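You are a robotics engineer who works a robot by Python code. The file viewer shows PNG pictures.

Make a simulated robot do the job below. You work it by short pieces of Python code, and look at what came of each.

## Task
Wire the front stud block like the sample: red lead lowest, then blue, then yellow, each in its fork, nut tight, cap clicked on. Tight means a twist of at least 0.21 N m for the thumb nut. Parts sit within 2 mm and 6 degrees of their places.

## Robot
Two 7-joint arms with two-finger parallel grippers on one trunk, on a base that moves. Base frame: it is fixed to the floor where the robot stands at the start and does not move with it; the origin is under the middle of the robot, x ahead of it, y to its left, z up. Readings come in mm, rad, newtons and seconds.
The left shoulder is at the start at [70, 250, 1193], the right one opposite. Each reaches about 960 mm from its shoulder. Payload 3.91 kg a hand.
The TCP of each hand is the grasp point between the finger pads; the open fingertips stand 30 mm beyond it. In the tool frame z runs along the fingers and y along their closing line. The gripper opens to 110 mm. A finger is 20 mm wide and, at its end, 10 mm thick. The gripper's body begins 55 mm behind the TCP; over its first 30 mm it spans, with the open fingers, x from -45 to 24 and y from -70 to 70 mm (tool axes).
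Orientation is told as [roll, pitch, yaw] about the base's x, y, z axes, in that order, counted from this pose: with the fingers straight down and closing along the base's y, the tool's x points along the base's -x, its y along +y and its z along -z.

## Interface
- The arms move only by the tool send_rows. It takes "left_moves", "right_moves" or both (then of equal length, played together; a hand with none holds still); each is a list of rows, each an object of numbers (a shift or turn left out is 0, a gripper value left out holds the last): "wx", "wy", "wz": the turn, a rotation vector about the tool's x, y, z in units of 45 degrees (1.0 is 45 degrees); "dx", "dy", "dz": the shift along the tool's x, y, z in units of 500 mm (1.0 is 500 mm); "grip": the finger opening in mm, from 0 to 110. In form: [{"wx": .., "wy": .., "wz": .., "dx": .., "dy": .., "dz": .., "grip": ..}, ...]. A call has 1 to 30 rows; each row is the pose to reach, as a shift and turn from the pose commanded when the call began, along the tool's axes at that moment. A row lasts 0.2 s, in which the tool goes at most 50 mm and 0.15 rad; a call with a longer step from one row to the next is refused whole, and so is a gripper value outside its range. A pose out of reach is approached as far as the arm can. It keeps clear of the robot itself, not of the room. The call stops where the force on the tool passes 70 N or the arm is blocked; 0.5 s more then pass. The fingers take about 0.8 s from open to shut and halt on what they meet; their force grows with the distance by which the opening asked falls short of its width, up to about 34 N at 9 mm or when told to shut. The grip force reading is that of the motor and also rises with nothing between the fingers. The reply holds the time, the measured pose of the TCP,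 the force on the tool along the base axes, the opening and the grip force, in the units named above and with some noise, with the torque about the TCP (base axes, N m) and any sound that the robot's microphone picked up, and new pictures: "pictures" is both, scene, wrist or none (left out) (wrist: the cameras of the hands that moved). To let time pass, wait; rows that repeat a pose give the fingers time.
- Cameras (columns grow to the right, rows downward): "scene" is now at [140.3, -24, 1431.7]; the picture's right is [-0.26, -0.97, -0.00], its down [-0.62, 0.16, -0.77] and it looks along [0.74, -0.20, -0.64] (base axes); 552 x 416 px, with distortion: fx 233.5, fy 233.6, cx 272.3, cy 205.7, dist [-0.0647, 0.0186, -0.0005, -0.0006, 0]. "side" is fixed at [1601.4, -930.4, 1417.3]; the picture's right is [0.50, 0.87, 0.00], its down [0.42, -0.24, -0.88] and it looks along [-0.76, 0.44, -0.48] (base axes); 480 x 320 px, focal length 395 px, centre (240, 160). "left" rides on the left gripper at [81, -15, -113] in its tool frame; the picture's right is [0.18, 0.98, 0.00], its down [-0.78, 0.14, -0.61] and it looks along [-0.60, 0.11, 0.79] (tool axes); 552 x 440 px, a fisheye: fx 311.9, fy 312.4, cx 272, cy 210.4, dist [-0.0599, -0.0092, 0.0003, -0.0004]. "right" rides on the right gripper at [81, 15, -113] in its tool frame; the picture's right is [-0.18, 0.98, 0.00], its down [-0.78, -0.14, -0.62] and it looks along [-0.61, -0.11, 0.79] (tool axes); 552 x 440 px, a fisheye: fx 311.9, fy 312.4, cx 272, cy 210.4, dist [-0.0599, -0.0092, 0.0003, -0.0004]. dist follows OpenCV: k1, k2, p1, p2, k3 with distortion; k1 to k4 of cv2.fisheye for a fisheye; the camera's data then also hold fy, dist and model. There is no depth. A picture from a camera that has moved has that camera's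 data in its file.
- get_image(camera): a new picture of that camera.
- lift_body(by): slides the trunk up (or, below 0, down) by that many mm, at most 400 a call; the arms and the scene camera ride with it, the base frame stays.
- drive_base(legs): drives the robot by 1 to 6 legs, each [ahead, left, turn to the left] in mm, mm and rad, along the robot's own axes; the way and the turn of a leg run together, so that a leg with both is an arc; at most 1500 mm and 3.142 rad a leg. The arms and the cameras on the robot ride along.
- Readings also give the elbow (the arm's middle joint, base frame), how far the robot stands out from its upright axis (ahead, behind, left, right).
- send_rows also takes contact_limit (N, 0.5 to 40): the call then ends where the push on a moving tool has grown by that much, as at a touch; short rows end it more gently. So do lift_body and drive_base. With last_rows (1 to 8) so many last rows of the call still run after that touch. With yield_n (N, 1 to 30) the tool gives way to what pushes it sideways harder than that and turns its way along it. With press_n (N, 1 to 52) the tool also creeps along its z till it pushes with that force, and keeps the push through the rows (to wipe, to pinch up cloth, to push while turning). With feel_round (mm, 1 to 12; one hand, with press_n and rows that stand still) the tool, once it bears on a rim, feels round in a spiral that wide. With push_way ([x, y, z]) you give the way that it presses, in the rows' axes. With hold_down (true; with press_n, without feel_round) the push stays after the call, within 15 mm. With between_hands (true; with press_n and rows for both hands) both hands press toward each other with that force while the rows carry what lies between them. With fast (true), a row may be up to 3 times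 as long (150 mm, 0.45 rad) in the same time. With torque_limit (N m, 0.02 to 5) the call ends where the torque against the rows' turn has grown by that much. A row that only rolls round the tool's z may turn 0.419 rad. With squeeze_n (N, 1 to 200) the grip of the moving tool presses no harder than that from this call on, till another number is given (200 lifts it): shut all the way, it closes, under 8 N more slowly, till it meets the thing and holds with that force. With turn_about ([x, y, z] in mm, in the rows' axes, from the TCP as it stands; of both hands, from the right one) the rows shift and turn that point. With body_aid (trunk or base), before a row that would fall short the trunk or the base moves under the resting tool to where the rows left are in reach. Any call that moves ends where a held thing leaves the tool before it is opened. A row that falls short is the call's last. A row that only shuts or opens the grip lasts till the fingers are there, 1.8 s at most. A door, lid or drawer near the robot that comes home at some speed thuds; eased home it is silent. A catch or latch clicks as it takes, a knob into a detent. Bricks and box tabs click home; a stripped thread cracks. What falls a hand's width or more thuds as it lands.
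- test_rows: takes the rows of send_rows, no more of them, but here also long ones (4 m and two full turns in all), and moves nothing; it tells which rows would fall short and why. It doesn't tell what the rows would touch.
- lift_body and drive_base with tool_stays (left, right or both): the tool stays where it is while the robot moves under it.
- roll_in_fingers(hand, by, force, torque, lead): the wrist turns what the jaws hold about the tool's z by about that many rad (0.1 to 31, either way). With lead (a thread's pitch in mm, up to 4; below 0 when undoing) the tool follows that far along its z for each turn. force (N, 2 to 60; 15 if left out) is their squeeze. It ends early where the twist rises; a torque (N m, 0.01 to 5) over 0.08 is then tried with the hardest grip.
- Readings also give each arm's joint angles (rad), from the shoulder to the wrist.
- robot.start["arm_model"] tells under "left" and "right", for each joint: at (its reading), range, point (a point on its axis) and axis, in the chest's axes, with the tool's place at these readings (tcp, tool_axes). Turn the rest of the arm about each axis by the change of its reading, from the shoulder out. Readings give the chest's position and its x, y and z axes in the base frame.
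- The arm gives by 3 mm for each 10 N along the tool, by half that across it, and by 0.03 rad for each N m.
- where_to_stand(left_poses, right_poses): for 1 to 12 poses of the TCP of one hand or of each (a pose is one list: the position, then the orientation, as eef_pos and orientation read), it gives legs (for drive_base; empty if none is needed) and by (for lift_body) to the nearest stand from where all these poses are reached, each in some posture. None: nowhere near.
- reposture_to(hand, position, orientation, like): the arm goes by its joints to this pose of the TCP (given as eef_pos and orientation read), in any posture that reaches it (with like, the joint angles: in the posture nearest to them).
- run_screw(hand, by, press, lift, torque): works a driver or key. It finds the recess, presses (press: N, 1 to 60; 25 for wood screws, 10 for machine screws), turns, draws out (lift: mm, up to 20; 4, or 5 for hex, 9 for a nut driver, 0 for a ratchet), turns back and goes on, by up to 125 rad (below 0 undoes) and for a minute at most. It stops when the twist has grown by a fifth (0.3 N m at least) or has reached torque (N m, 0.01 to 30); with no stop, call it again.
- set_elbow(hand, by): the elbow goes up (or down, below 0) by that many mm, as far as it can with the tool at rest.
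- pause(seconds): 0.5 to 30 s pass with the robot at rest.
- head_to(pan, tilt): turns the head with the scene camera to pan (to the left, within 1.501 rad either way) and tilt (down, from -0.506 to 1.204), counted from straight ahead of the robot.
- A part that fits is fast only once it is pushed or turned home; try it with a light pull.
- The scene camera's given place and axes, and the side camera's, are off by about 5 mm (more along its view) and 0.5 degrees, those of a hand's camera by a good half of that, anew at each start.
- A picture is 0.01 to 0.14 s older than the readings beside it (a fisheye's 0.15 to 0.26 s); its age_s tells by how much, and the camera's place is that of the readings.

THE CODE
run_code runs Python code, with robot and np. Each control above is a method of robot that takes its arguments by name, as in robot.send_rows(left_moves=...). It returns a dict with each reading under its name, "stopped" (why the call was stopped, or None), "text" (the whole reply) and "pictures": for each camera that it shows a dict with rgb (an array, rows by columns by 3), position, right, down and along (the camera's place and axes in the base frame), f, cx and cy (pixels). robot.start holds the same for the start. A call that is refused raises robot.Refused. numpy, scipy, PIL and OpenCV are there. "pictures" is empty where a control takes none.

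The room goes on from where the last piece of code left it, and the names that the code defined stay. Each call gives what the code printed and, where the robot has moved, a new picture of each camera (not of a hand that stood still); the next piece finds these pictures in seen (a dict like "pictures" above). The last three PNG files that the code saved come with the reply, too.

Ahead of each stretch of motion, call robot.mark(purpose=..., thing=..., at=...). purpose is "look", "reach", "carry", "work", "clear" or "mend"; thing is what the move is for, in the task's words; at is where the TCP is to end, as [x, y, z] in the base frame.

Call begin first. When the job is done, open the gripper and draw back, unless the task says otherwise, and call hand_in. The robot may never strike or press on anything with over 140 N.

Request:
begin()

```text
The code runs in /workdir/runs/start0.
time_s: 0.0
left_eef_pos: [573.3, 78.3, 1150.0]
left_orientation: [0.003, 0.0, 0.0]
left_wrist_force: [0.3, 0.7, 0.1]
left_ft_torque: [0.0, -0.01, -0.02]
left_finger_gap: 110.0
left_grasp_force: 0.1
left_joint angles: [1.602, 0.435, -1.22, 1.67, -1.506, 1.929, -1.89]
left_elbow: [439.9, 399.7, 1212.3]
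right_eef_pos: [437.6, -347.9, 1117.5]
right_orientation: [0.003, 0.002, 0.0]
right_wrist_force: [0.2, -1.5, 0.2]
right_ft_torque: [-0.02, 0.01, -0.01]
right_finger_gap: 110.0
right_grasp_force: 0.1
right_joint angles: [1.222, 1.176, -0.801, 2.178, -1.422, 2.009, -2.157]
right_elbow: [229.4, -613.0, 1149.9]
trunk travel left (down, up): [-628.0, 312.0]
robot x, y, heading: [0.1, -3.9, 0.001]
stands out: [622.0, 290.0, 479.0, 698.0]
chest position: [4.6, -0.0, 1193.0]
chest axes: [[1.0, 0.0, -0.0037], [0.0, 1.0, 0.0011], [0.0037, -0.0011, 1.0]]
head pan, tilt: [-0.258, 0.695]
at 0 s; pictures: scene, right, left, side
```

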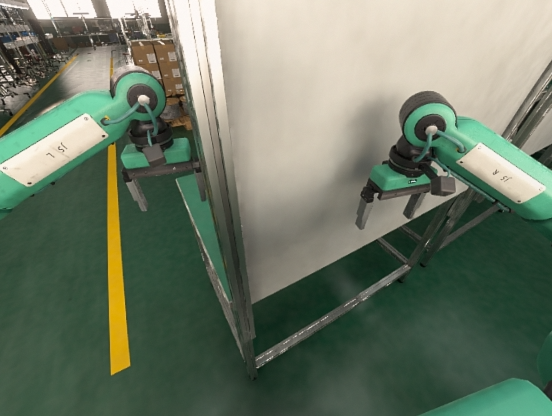

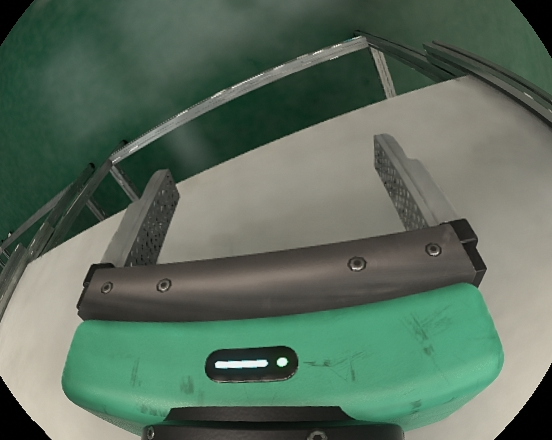

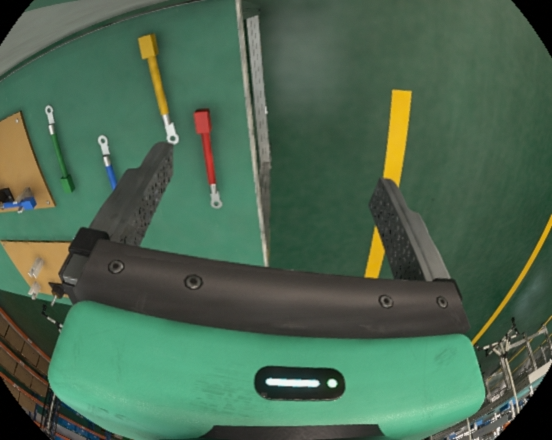

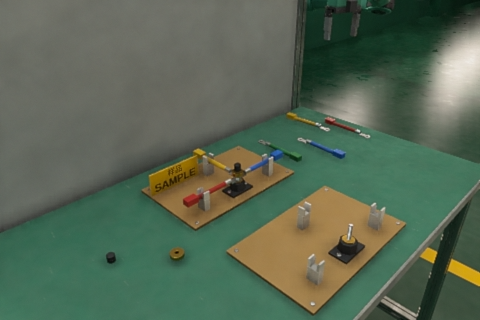

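```python
import numpy as np, cv2, json
from PIL import Image
s=robot.start
print(s.keys())
for k,v in s['pictures'].items():
    print(k,{a:(b if a!='rgb' else b.shape) for a,b in v.items()})
print(json.dumps(s['arm_model'],default=str))
def save(p,name,scale=2,crop=None):
    im=p['rgb'] if isinstance(p,dict) else p
    if crop: im=im[crop[1]:crop[3],crop[0]:crop[2]]
    im=cv2.resize(im,None,fx=scale,fy=scale,interpolation=cv2.INTER_CUBIC)
    Image.fromarray(im).save(name)
save(s['pictures']['side'],'side.png',3)
save(s['pictures']['left'],'left.png',2.5)
save(s['pictures']['scene'],'scene.png',2.5)
```

```text
dict_keys(['stopped', 'text', 'time_s', 'left_eef_pos', 'left_orientation', 'left_wrist_force', 'left_ft_torque', 'left_finger_gap', 'left_grasp_force', 'left_joint angles', 'left_elbow', 'right_eef_pos', 'right_orientation', 'right_wrist_force', 'right_ft_torque', 'right_finger_gap', 'right_grasp_force', 'right_joint angles', 'right_elbow', 'trunk travel left (down, up)', 'robot x, y, heading', 'stands out', 'chest position', 'chest axes', 'head pan, tilt', 'pictures', 'arm_model'])
scene {'position': array([ 140.3,  -24. , 1431.7]), 'right': array([-2.555e-01, -9.668e-01, -1.000e-04]), 'down': array([-0.6211,  0.1642, -0.7663]), 'along': array([ 0.7409, -0.1958, -0.6424]), 'f': 233.5, 'cx': 272.3, 'cy': 205.7, 'fy': 233.6, 'dist': array([-0.0647,  0.0186, -0.0005, -0.0006,  0.    ]), 'model': 'radial', 'age_s': 0.026, 'rgb': (416, 552, 3)}
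right {'position': array([ 357.1, -334.1, 1230.4]), 'right': array([0.1794, 0.9837, 0.0013]), 'down': array([ 0.7752, -0.1423,  0.6155]), 'along': array([ 0.6057, -0.1093, -0.7881]), 'f': 311.9, 'cx': 272.0, 'cy': 210.4, 'fy': 312.4, 'dist': array([-0.0599, -0.0092,  0.0003, -0.0004]), 'model': 'fisheye', 'age_s': 0.227, 'rgb': (440, 552, 3)}
left {'position': array([ 492.3,   65. , 1263.7]), 'right': array([-1.778e-01,  9.841e-01,  5.000e-04]), 'down': array([0.7759, 0.1399, 0.6152]), 'along': array([ 0.6053,  0.1098, -0.7884]), 'f': 311.9, 'cx': 272.0, 'cy': 210.4, 'fy': 312.4, 'dist': array([-0.0599, -0.0092,  0.0003, -0.0004]), 'model': 'fisheye', 'age_s': 0.258, 'rgb': (440, 552, 3)}
side {'position': array([1601.4, -930.4, 1417.3]), 'right': array([0.501 , 0.8654, 0.    ]), 'down': array([ 0.4166, -0.2412, -0.8765]), 'along': array([-0.7586,  0.4391, -0.4814]), 'f': 395.1, 'cx': 240.0, 'cy': 160.0, 'age_s': 0.027, 'rgb': (320, 480, 3)}
{"left": {"at": [1.60274, 0.43511, -1.22051, 1.66976, -1.50552, 1.92859, -1.89037], "range": [[-1.15192, 2.96706], [-0.40143, 2.56563], [-2.56563, 2.56563], [0.03491, 2.51327], [-2.86234, 2.86234], [-2.00713, 2.00713], [-3.00197, 3.00197]], "point": [[65.6, 175.7, 0.4], [65.6, 251.3, 0.3], [174.3, 301.9, 4.1], [435.7, 402.9, 20.2], [489.1, 304.3, 63.3], [562.6, 80.7, 152.1], [563.0, 80.7, 97.1]], "axis": [[0.0, -1.0, 0.0011], [-0.0356, 0.0011, 0.9994], [-0.9062, -0.4216, -0.0318], [0.178, -0.3121, -0.9332], [-0.2922, 0.8888, -0.353], [0.9493, 0.3144, 0.0059], [-0.0066, 0.001, 1.0]], "slides": [false, false, false, false, false, false, false], "tcp": [563.9, 80.5, -37.9], "tool_axes": [[-1.0, -0.0002, -0.0066], [-0.0002, 1.0, -0.001], [0.0066, -0.001, -1.0]]}, "right": {"at": [1.2226, 1.1767, -0.8018, 2.17887, -1.42175, 2.00905, -2.15793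], "range": [[-1.15192, 2.96706], [-0.40143, 2.56563], [-2.56563, 2.56563], [0.03491, 2.51327], [-2.86234, 2.86234], [-2.00713, 2.00713], [-3.00197, 3.00197]], "point": [[65.6, -173.1, 0.8], [65.6, -248.7, 0.8], [108.9, -359.6, -14.6], [227.3, -612.6, -42.0], [302.1, -535.3, 11.3], [427.6, -345.5, 118.6], [428.0, -345.5, 63.6]], "axis": [[0.0, -1.0, 0.0011], [-0.3377, -0.001, -0.9412], [0.3614, -0.9235, -0.1287], [-0.3617, -0.2661, 0.8935], [0.4988, 0.7544, 0.4266], [-0.8326, 0.5539, -0.006], [0.0064, -0.0012, -1.0]], "slides": [false, false, false, false, false, false, false], "tcp": [428.8, -345.7, -71.4], "tool_axes": [[-1.0, -0.0002, -0.0064], [-0.0002, 1.0, -0.0012], [0.0064, -0.0012, -1.0]]}}
at 0 s; pictures: side.png, left.png, scene.png
```

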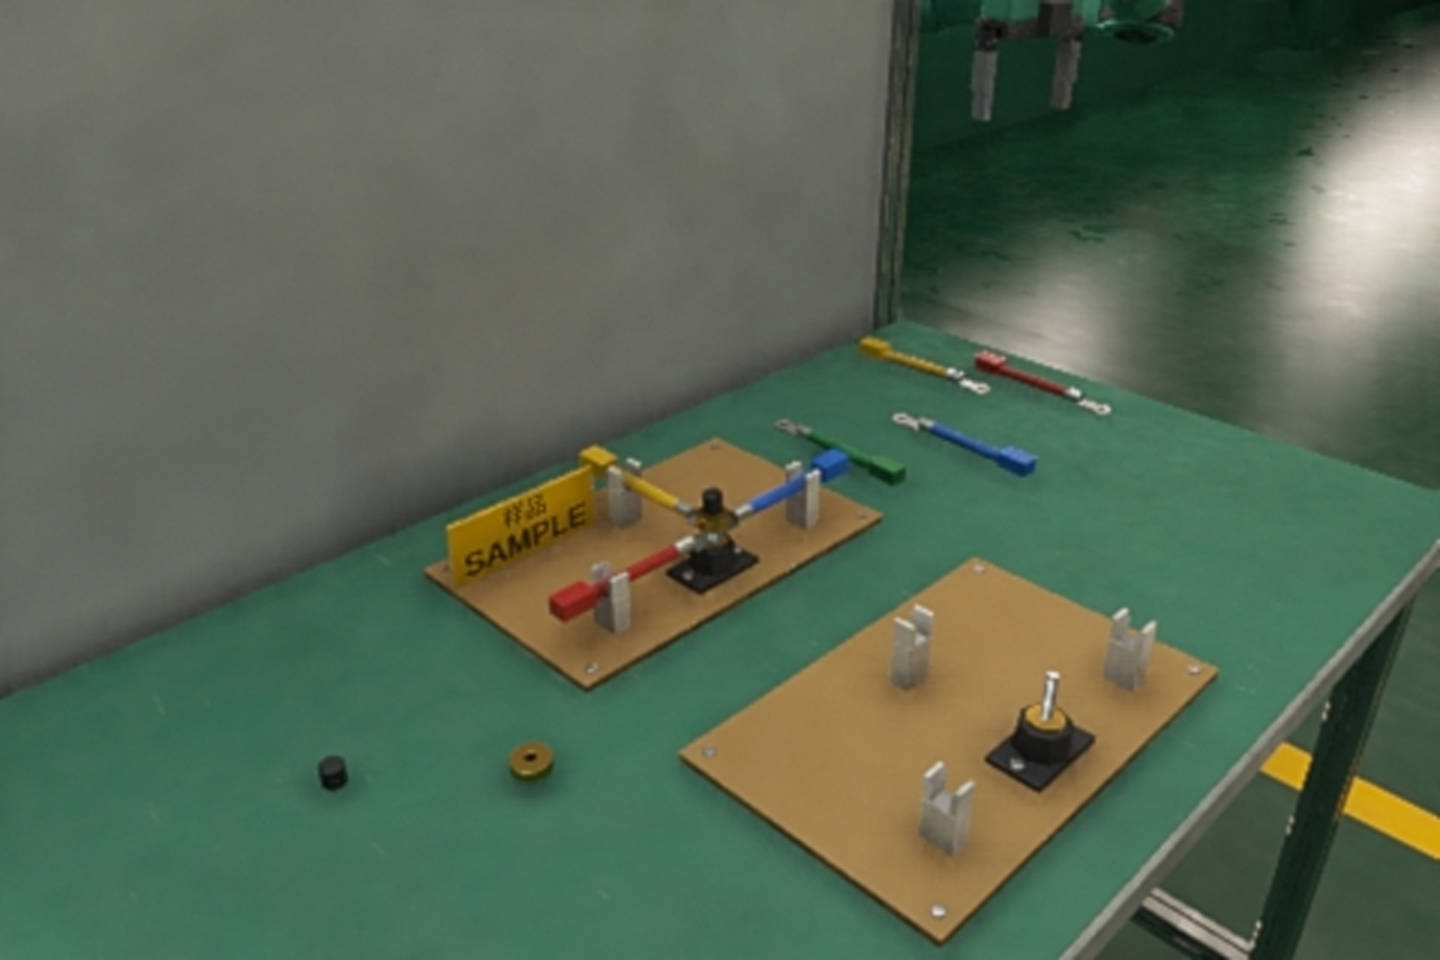

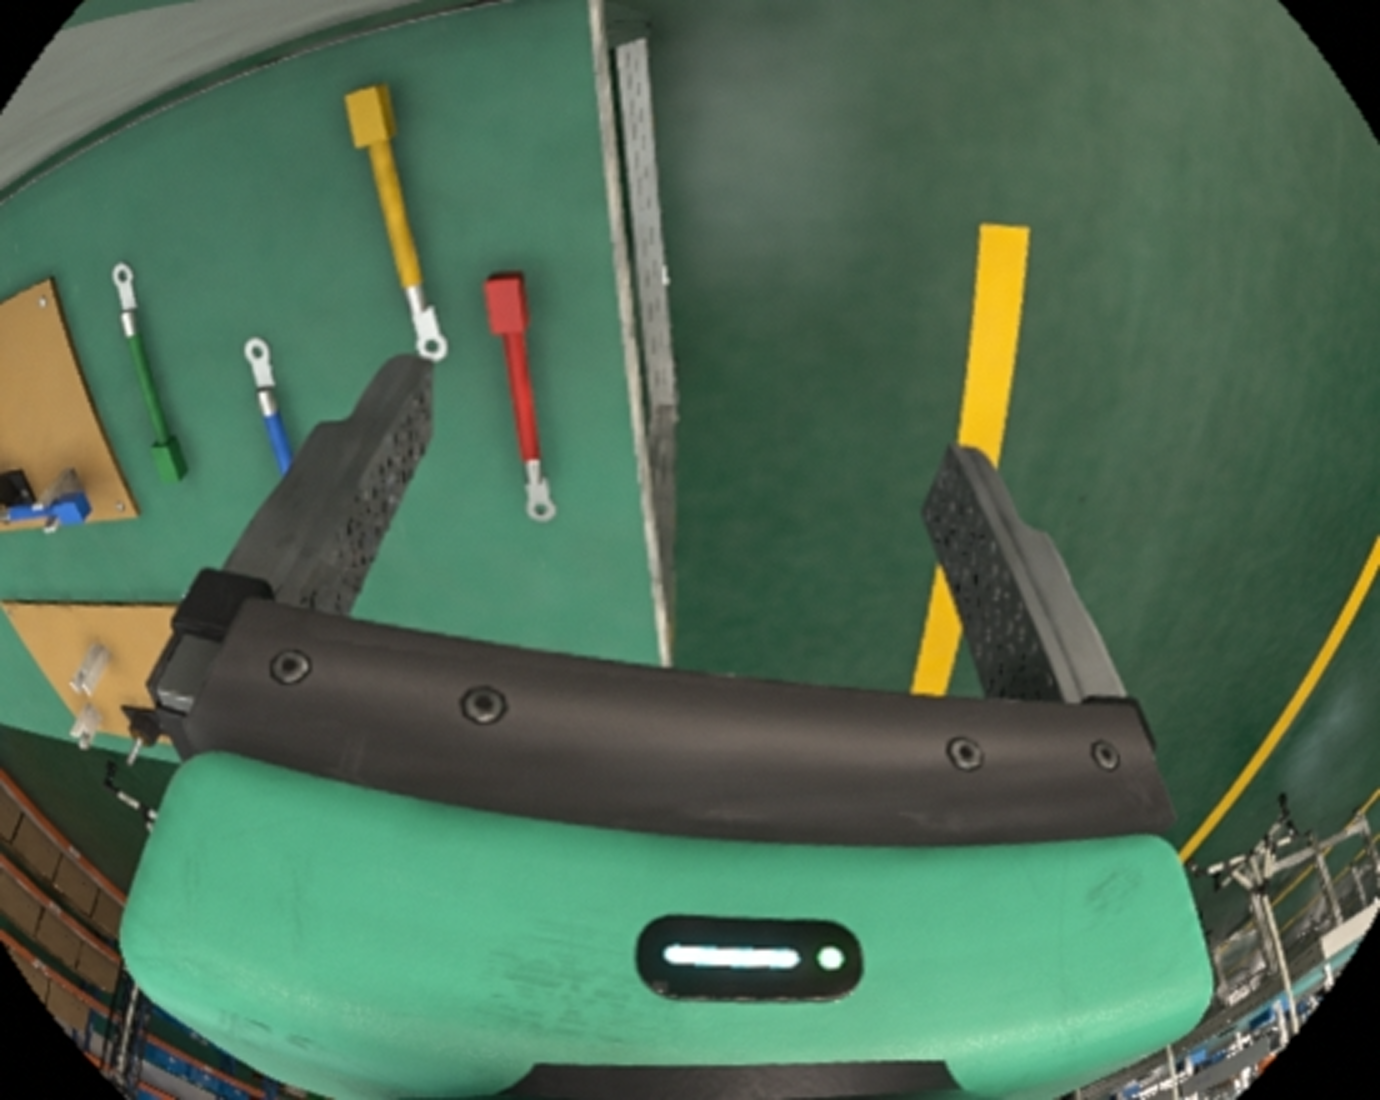

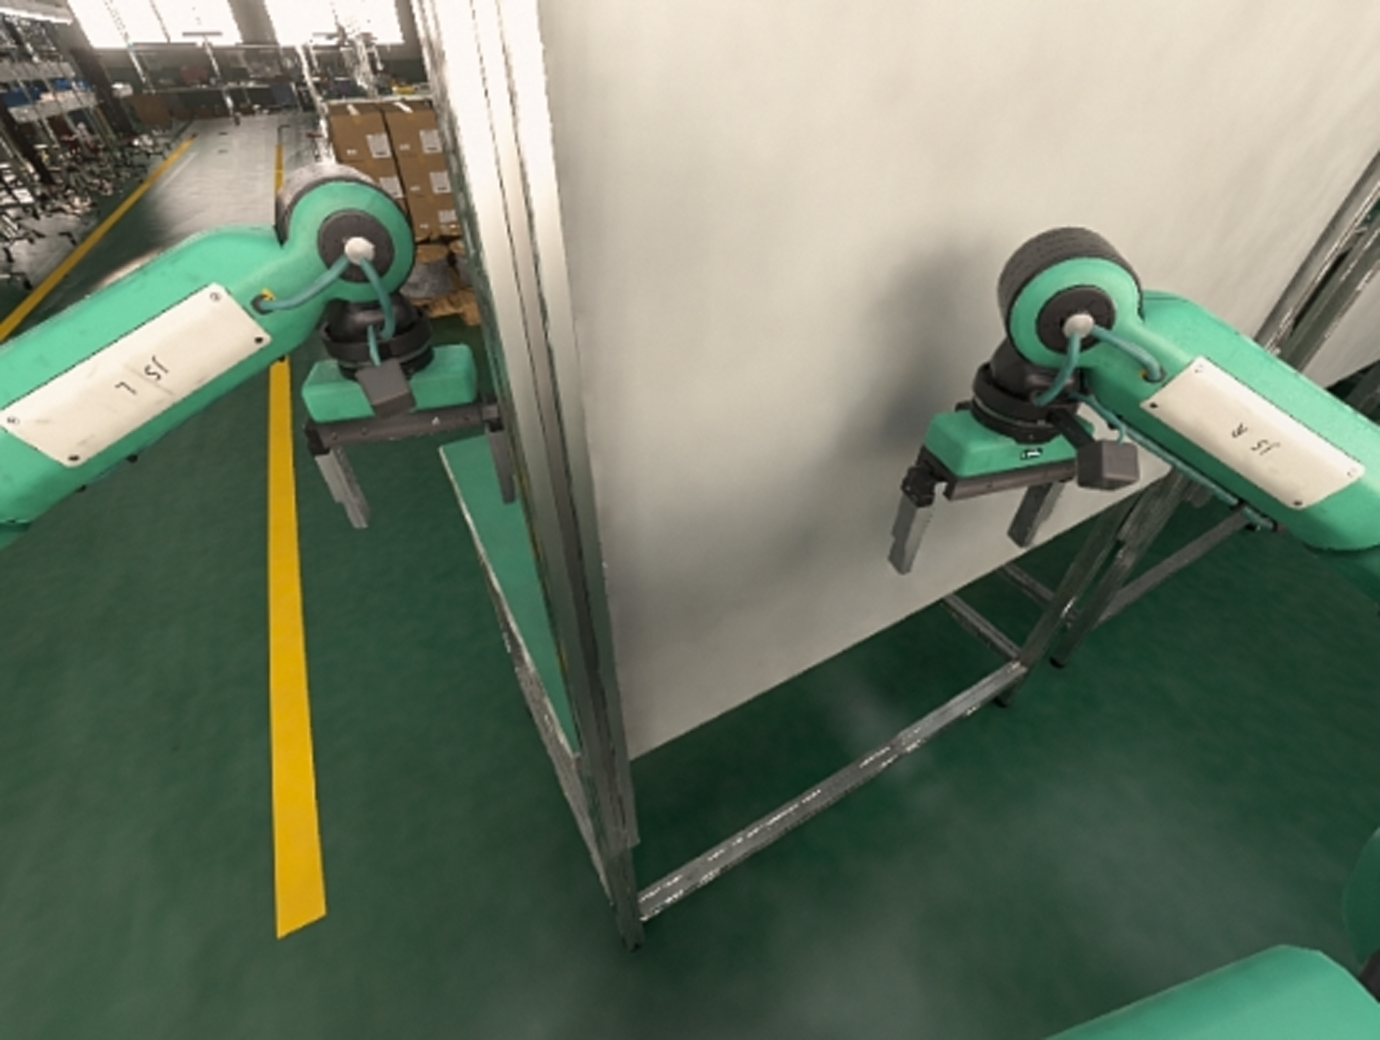

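```python
def ray(p,u,v):
    f=p['f'];fy=p.get('fy',f);K=np.array([[f,0,p['cx']],[0,fy,p['cy']],[0,0,1.]])
    pt=np.array([[[u,v]]],float)
    m=p.get('model')
    if m=='fisheye': 
        xd=(u-p['cx'])/f; yd=(v-p['cy'])/fy; td=np.hypot(xd,yd); k=p['dist']; t=td
        for _ in range(20):
            g=t*(1+k[0]*t**2+k[1]*t**4+k[2]*t**6+k[3]*t**8)-td
            dg=1+3*k[0]*t**2+5*k[1]*t**4+7*k[2]*t**6+9*k[3]*t**8
            t-=g/dg
        c=np.array([np.sin(t)*xd/max(td,1e-9),np.sin(t)*yd/max(td,1e-9),np.cos(t)])
    elif m=='radial':
        x,y=cv2.undistortPointsIter(pt,K,np.array(p['dist'],float),None,None,(3,100,1e-9))[0,0]; c=np.array([x,y,1])
    else: c=np.array([(u-p['cx'])/f,(v-p['cy'])/fy,1])
    d=c[0]*np.array(p['right'])+c[1]*np.array(p['down'])+c[2]*np.array(p['along'])
    return np.array(p['position'],float),d/np.linalg.norm(d)
def proj(p,X):
    X=np.atleast_2d(np.array(X,float))-p['position']
    c=np.stack([X@p['right'],X@p['down'],X@p['along']],1)
    f=p['f'];fy=p.get('fy',f);m=p.get('model')
    if m=='fisheye':
        r=np.hypot(c[:,0],c[:,1]);t=np.arctan2(r,c[:,2]);k=p['dist']
        td=t*(1+k[0]*t**2+k[1]*t**4+k[2]*t**6+k[3]*t**8)
        x=td*c[:,0]/np.maximum(r,1e-9);y=td*c[:,1]/np.maximum(r,1e-9)
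    else:
        x=c[:,0]/c[:,2];y=c[:,1]/c[:,2]
        if m=='radial':
            k=p['dist'];r2=x*x+y*y;g=1+k[0]*r2+k[1]*r2**2+k[4]*r2**3
            x,y=x*g+2*k[2]*x*y+k[3]*(r2+2*x*x),y*g+k[2]*(r2+2*y*y)+2*k[3]*x*y
    return np.squeeze(np.stack([p['cx']+f*x,p['cy']+fy*y],1))
def onz(p,u,v,z):
    o,d=ray(p,u,v);return o+d*(z-o[2])/d[2]
def tri(*obs):
    A=np.zeros((3,3));b=np.zeros(3);R=[]
    for p,u,v in obs:
        o,d=ray(p,u,v);M=np.eye(3)-np.outer(d,d);A+=M;b+=M@o;R.append((o,M))
    X=np.linalg.solve(A,b)
    return X,[round(float(np.linalg.norm(M@(X-o))),2) for o,M in R]
np.set_printoptions(precision=2,suppress=True)
P0=s['pictures'];S=P0['side'];L=P0['left'];C=P0['scene']
def up(u,v,sc,crop=(0,0)): return ((u+.5)/sc-.5+crop[0],(v+.5)/sc-.5+crop[1])
for n,a,b in [('yring',(981,388),(431,346)),('rring',(1101,409),(541,507)),('bring',(902,418),(256,351)),('gring',(786,426),(122,275)),('sample corner',(882,516),(137,515)),('sample corner2',(716,438),(51,279))]:
    print(n,tri((S,*up(*a,3)),(L,*up(*b,2.5))))
```

```text
yring (array([689.03, -52.08, 862.62]), [7.94, 7.94])
rring (array([794.65,  24.67, 863.01]), [6.18, 6.18])
bring (array([ 705.52, -176.61,  860.13]), [8.33, 8.33])
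gring (array([ 656.08, -294.89,  856.73]), [7.62, 7.62])
sample corner (array([ 863.59, -322.93,  861.08]), [7.56, 7.56])
sample corner2 (array([ 654.95, -378.16,  860.61]), [10.29, 10.29])
at 0 s; pictures: none, as the robot has not moved
```

```python
Z=858
for n,a in [('post',(888,325)),('back corner',(905,320)),('side edge',(1438,493)),('front edge1',(1438,540)),('front edge2',(1062,958)),('back edge',(2,697)),('back2',(450,512)),('nut',(531,765)),('cap',(332,778)),('fb c1',(978,559)),('fb c2',(1217,670)),('fb c3',(941,938)),('fb c4',(681,752)),('stud base',(1041,750)),('forkL',(945,843)),('forkB',(910,680)),('forkR',(1126,680)),('sb c1',(716,438)),('sb c2',(882,516)),('sb c3',(588,686)),('sb c4',(426,572)),('s stud',(713,566)),('y plug',(873,350)),('r plug',(990,364)),('b plug',(1018,463)),('g plug',(886,472))]:
    print(n,onz(S,*up(*a,3),Z))
for n,a,z in [('leg foot',(632,945),0),('leg foot2',(1003,703),0),('leg foot3',(1058,665),0),('tab corner front',(440,448),Z),('tab corner back',(578,755),Z),('line start',(300,925),0),('line far',(282,360),0),('pallet',(440,318),0),('line2',(0,335),0),('line2b',(190,140),0)]:
    print(n,onz(C,*up(*a,2.5),z))
for n,a,z in [('edge',(590,5),Z),('edge',(660,660),Z),('back',(500,5),Z),('back',(5,205),Z)]:
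    print(n,onz(L,*up(*a,2.5),z))
save(P0['right'],'right.png',2.5)
```

```text
post [466.36 -24.66 858.  ]
back corner [463.16   5.31 858.  ]
side edge [1086.54  164.93  858.  ]
front edge1 [1138.22   82.23  858.  ]
front edge2 [1301.8  -534.12  858.  ]
back edge [  740.73 -1043.64   858.  ]
back2 [ 645.16 -669.86  858.  ]
nut [1003.53 -734.17  858.  ]
cap [ 948.27 -854.89  858.  ]
fb c1 [ 955.49 -296.62  858.  ]
fb c2 [1166.93 -243.59  858.  ]
fb c3 [1256.68 -584.5   858.  ]
fb c4 [1043.36 -639.39  858.  ]
stud base [1166.67 -422.34  858.  ]
forkL [1200.69 -535.44  858.  ]
forkB [1059.7  -452.93  858.  ]
forkR [1140.94 -312.6   858.  ]
sb c1 [ 636.28 -377.82  858.  ]
sb c2 [ 853.6  -324.52  858.  ]
sb c3 [ 945.11 -665.08  858.  ]
sb c4 [ 733.64 -721.23  858.  ]
s stud [ 849.06 -502.94  858.  ]
y plug [524.49 -91.54 858.  ]
r plug [629.74   3.43 858.  ]
b plug [ 837.42 -142.27  858.  ]
g plug [ 786.12 -269.01  858.  ]
leg foot [479.6   -8.19   0.  ]
leg foot2 [  765.55 -1123.83     0.  ]
leg foot3 [  828.76 -1370.29     0.  ]
tab corner front [1093.5   172.34  858.  ]
tab corner back [455.46   3.49 858.  ]
line start [683.95 672.45   0.  ]
line far [3747.48 1434.25    0.  ]
pallet [4142.89  558.47    0.  ]
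line2 [4720.43 3410.41    0.  ]
line2b [16031.14  6272.1      0.  ]
edge [488.21  18.58 858.  ]
edge [934.78 128.9  858.  ]
back [491.77 -27.6  858.  ]
back [ 594.93 -426.49  858.  ]
at 0 s; pictures: right.png
```

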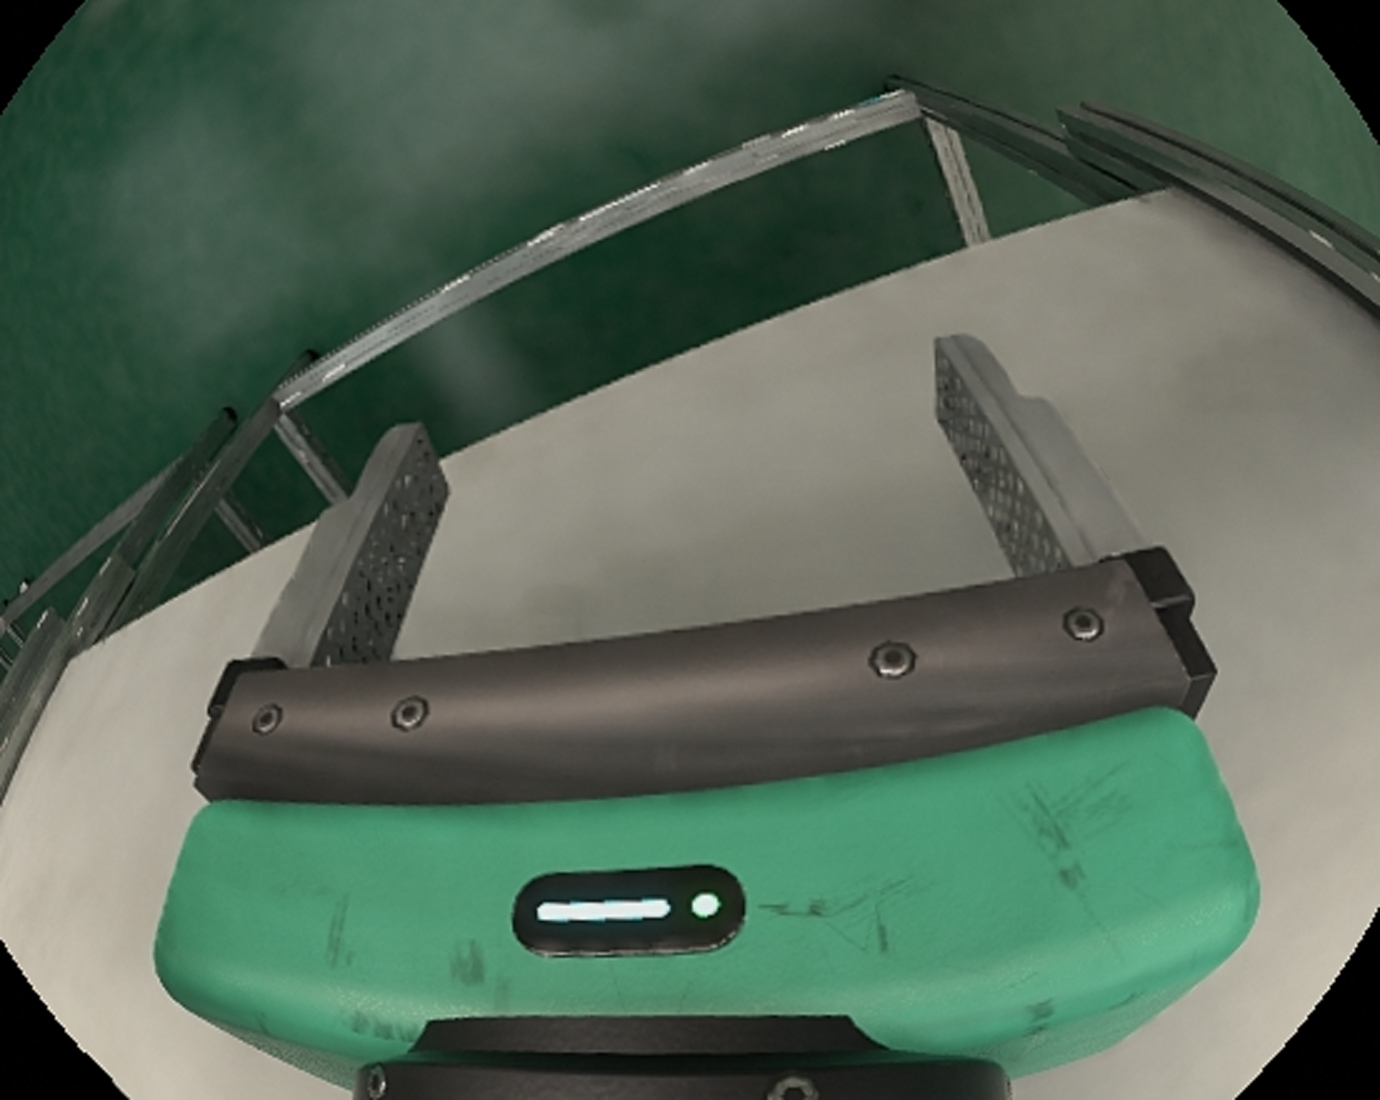

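```python
robot.mark(purpose="look",thing="way round the bench",at=[573,78,1150])
r=robot.head_to(pan=1.1,tilt=0.65)
print(r['text'])
C1=r['pictures']['scene'];save(C1,'scene.png',2.5)
```

```text
time_s: 1.9
left_eef_pos: [573.0, 78.6, 1150.2]
left_orientation: [0.003, 0.002, 0.0]
left_wrist_force: [-0.1, 0.1, -0.1]
left_ft_torque: [-0.05, 0.01, 0.05]
left_finger_gap: 110.0
left_grasp_force: 0.1
left_joint angles: [1.602, 0.435, -1.22, 1.67, -1.504, 1.93, -1.89]
left_elbow: [439.9, 399.7, 1212.3]
right_eef_pos: [437.5, -347.7, 1117.2]
right_orientation: [0.003, 0.002, 0.0]
right_wrist_force: [0.4, 0.2, 0.5]
right_ft_torque: [0.0, -0.02, -0.02]
right_finger_gap: 110.0
right_grasp_force: 0.0
right_joint angles: [1.222, 1.176, -0.801, 2.178, -1.421, 2.009, -2.157]
right_elbow: [229.4, -613.0, 1149.9]
trunk travel left (down, up): [-628.0, 312.0]
robot x, y, heading: [0.1, -3.9, 0.001]
stands out: [622.0, 290.0, 479.0, 698.0]
chest position: [4.6, 0.1, 1193.0]
chest axes: [[1.0, 0.0, -0.0037], [0.0, 1.0, 0.001], [0.0037, -0.001, 1.0]]
head pan, tilt: [1.098, 0.649]
at 2 s; pictures: scene, side, scene.png
```

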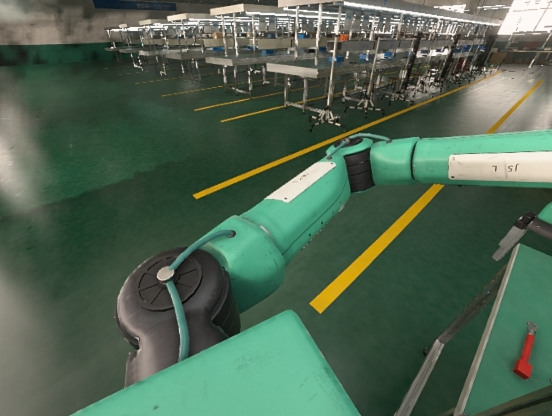

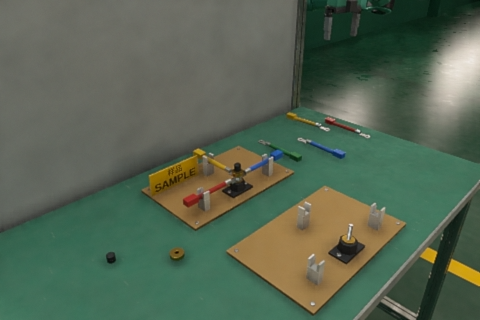

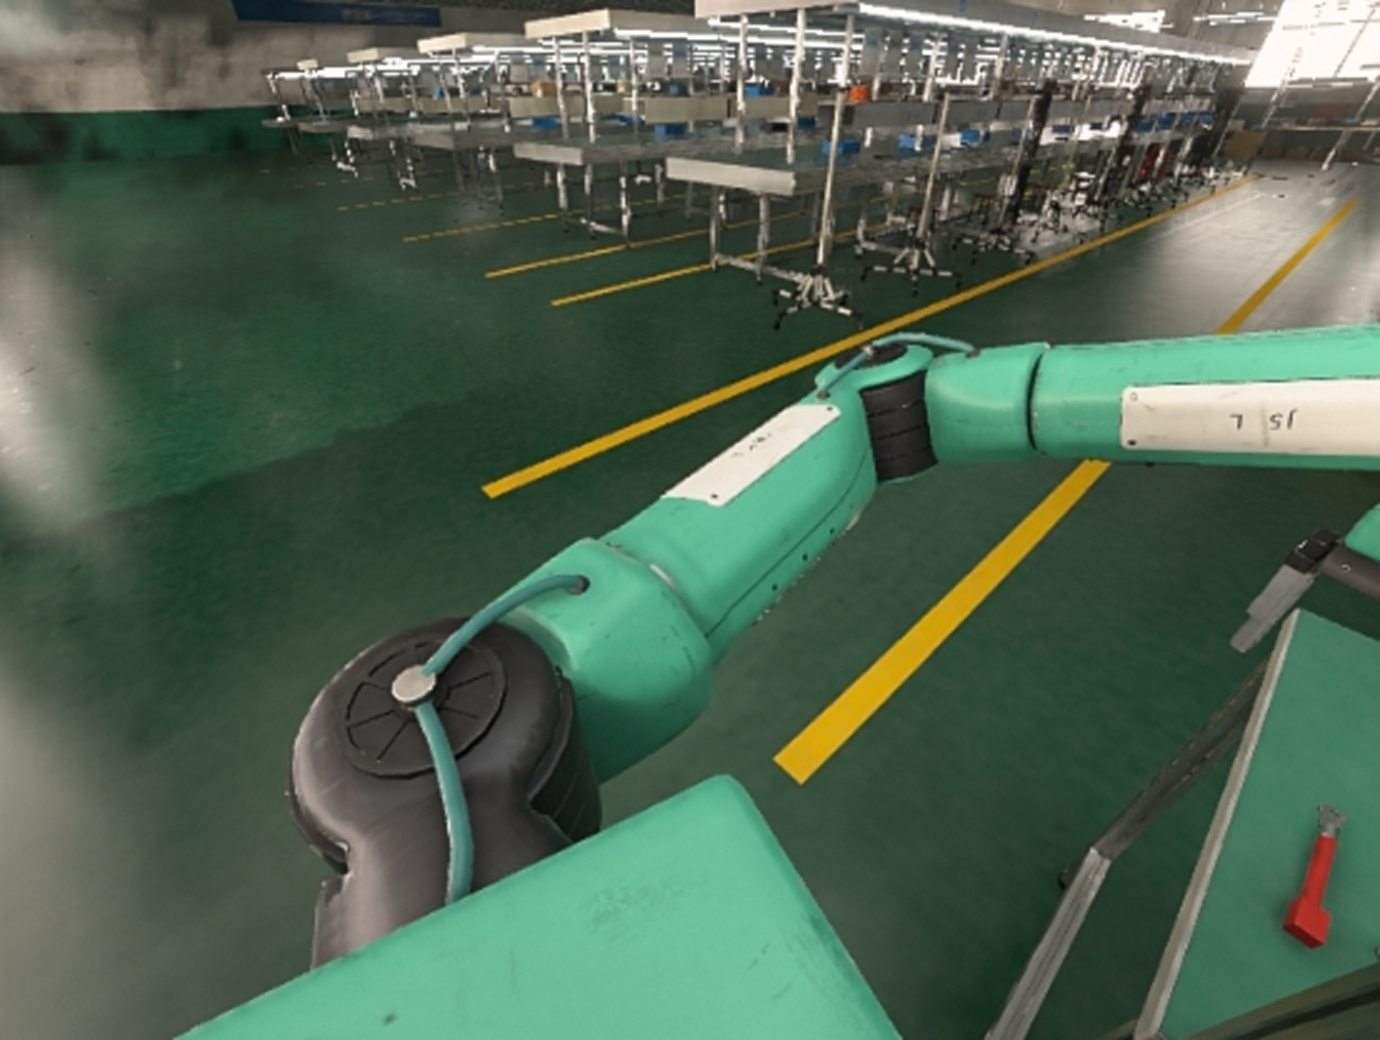

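```python
TH=0.253;E1=np.array([np.cos(TH),np.sin(TH)]);EC=np.array([-np.sin(TH),np.cos(TH)]);O=np.array([460,4.])
def toB(p): p=np.array(p)[...,:2]-O; return np.stack([p@E1,p@EC],-1)
def frB(a,c): return O+a*E1+c*EC
def rot2(t): return np.array([[np.cos(t),-np.sin(t)],[np.sin(t),np.cos(t)]])
def Vm(t): return np.eye(2) if abs(t)<1e-6 else np.array([[np.sin(t),-(1-np.cos(t))],[1-np.cos(t),np.sin(t)]])/t
def leg(p,q):
    t=q[2]-p[2]; d=rot2(-p[2])@(np.array(q[:2])-p[:2]); v=np.linalg.solve(Vm(t),d); return [float(v[0]),float(v[1]),float(t)]
def sim(p,l,n=40):
    return [np.r_[np.array(p[:2])+rot2(p[2])@Vm(l[2]*k)@(np.array(l[:2])*k),p[2]+l[2]*k] for k in np.linspace(0,1,n)]
def dbox(p,lo,hi): d=np.maximum(np.maximum(np.array(lo)-p,p-np.array(hi)),0); return np.linalg.norm(d)
body={'lh':(560,82,85),'lcam':(492,68,35),'lfa':(500,240,60),'rh':(430,-344,85),'re':(229,-609,90),'rfa':(330,-480,60),'le':(440,403,85),'base':(0,0,380)}
def check(wps):
    for p,q in zip(wps[:-1],wps[1:]):
        l=leg(p,q);out={}
        for k,(x,y,rr) in body.items():
            pts=[toB(w[:2]+rot2(w[2])@[x,y]) for w in sim(p,l)]
            out[k]=(round(min(dbox(b,(-10,-3000),(40,0)) for b in pts)-rr),round(min(dbox(b,(-10,-3000),(670,0)) for b in pts)-rr))
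        print(np.array(l),out)
W=lambda a,c,ph: np.r_[frB(a,c),ph+TH]
wps=[np.array([0.1,-3.9,0.001]),W(-430,800,-0.6),W(850,850,-1.75)]
check(wps)
print(toB([0,-4]))
```

```text
[-271.85  640.99   -0.35] {'lh': (4, -38), 'lcam': (16, 16), 'lfa': (163, 155), 'rh': (22, 22), 're': (277, 277), 'rfa': (177, 177), 'le': (305, 303), 'base': (70, 70)}
[ 473.   1269.11   -1.15] {'lh': (468, 242), 'lcam': (543, 353), 'lfa': (660, 394), 'rh': (292, 292), 're': (501, 501), 'rfa': (411, 411), 'le': (807, 521), 'base': (524, 489)}
[-447.36  107.4 ]
at 2 s; pictures: none, as the robot has not moved
```

```python
wps=[np.array([0.1,-3.9,0.001]),W(-490,680,-0.252),W(900,850,-1.8)]
check(wps)
wps2=[wps[-1],W(1300,-300,-np.pi),W(1050,-380,-np.pi)]
check(wps2)
```

```text
[-184.17  543.79    0.  ] {'lh': (4, -38), 'lcam': (16, 16), 'lfa': (163, 155), 'rh': (22, 22), 're': (277, 277), 'rfa': (177, 177), 'le': (305, 303), 'base': (70, 70)}
[ 636.66 1413.88   -1.55] {'lh': (536, 254), 'lcam': (588, 365), 'lfa': (728, 407), 'rh': (197, 197), 're': (321, 321), 'rfa': (250, 250), 'le': (876, 533), 'base': (452, 452)}
[ 433.29 1240.42   -1.34] {'lh': (615, -15), 'lcam': (733, 103), 'lfa': (700, 70), 'rh': (580, 120), 're': (705, 416), 'rfa': (652, 290), 'le': (735, 105), 'base': (829, 250)}
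[250.  80.   0.] {'lh': (365, -85), 'lcam': (483, -35), 'lfa': (450, -60), 'rh': (495, -85), 're': (724, 184), 'rfa': (627, 52), 'le': (485, -85), 'base': (630, 0)}
at 2 s; pictures: none, as the robot has not moved
```

```python
w=wps[-1]; at=np.r_[w[:2]+rot2(w[2])@[437,-344],1117]
robot.mark(purpose="reach",thing="front of the bench with the stud block",at=at.tolist())
r=robot.head_to(pan=0.0,tilt=0.72)
r=robot.drive_base(legs=[leg(wps[0],wps[1]),leg(wps[1],wps[2])])
print(r['text'],wps[-1])
C2=r['pictures']['scene'];save(C2,'scene.png',2.5)
```

```text
Traceback (most recent call last):
  File "code7", line 5, in <module>
    r=robot.drive_base(legs=[leg(wps[0],wps[1]),leg(wps[1],wps[2])])
Refused: leg 2 is longer than a leg can be; nothing moved
at 4 s; pictures: scene, side
```

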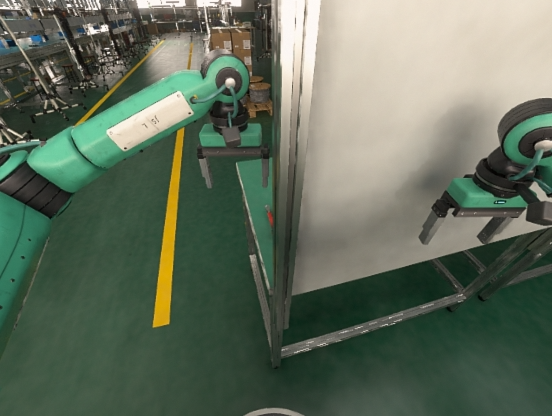

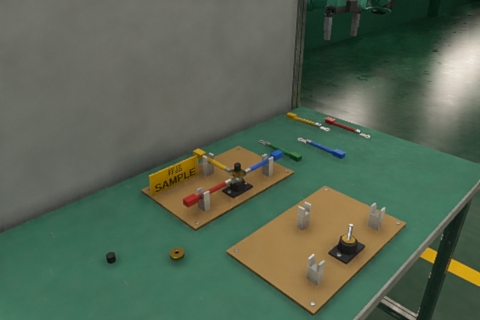

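```python
l2=[x/2 for x in leg(wps[1],wps[2])]
r=robot.drive_base(legs=[leg(wps[0],wps[1]),l2,l2])
print(r['text'],wps[-1])
C2=r['pictures']['scene'];save(C2,'scene.png',2.5)
```

```text
time_s: 14.7
left_eef_pos: [1211.9, 484.5, 1151.2]
left_orientation: [0.003, 0.003, -1.559]
left_wrist_force: [0.4, -0.2, -0.2]
left_ft_torque: [-0.02, -0.02, 0.03]
left_finger_gap: 110.0
left_grasp_force: 0.0
left_joint angles: [1.602, 0.435, -1.22, 1.67, -1.504, 1.93, -1.89]
left_elbow: [1533.2, 618.3, 1210.1]
right_eef_pos: [785.2, 614.5, 1116.6]
right_orientation: [0.002, 0.002, -1.56]
right_wrist_force: [-0.2, 0.5, -0.2]
right_ft_torque: [-0.02, -0.01, -0.01]
right_finger_gap: 110.0
right_grasp_force: 0.1
right_joint angles: [1.222, 1.176, -0.801, 2.178, -1.421, 2.009, -2.157]
right_elbow: [516.4, 814.7, 1149.1]
trunk travel left (down, up): [-628.0, 312.0]
robot x, y, heading: [1129.3, 1055.0, -1.558]
stands out: [622.0, 290.0, 478.0, 699.0]
chest position: [1127.6, 1051.6, 1193.4]
chest axes: [[0.0102, -0.9999, -0.0034], [0.9999, 0.0102, 0.0015], [-0.0015, -0.0034, 1.0]]
head pan, tilt: [0.0, 0.719]
cut short: leg 3 [1118.59 1052.22   -1.55]
at 15 s; pictures: scene, right, left, side, scene.png
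```

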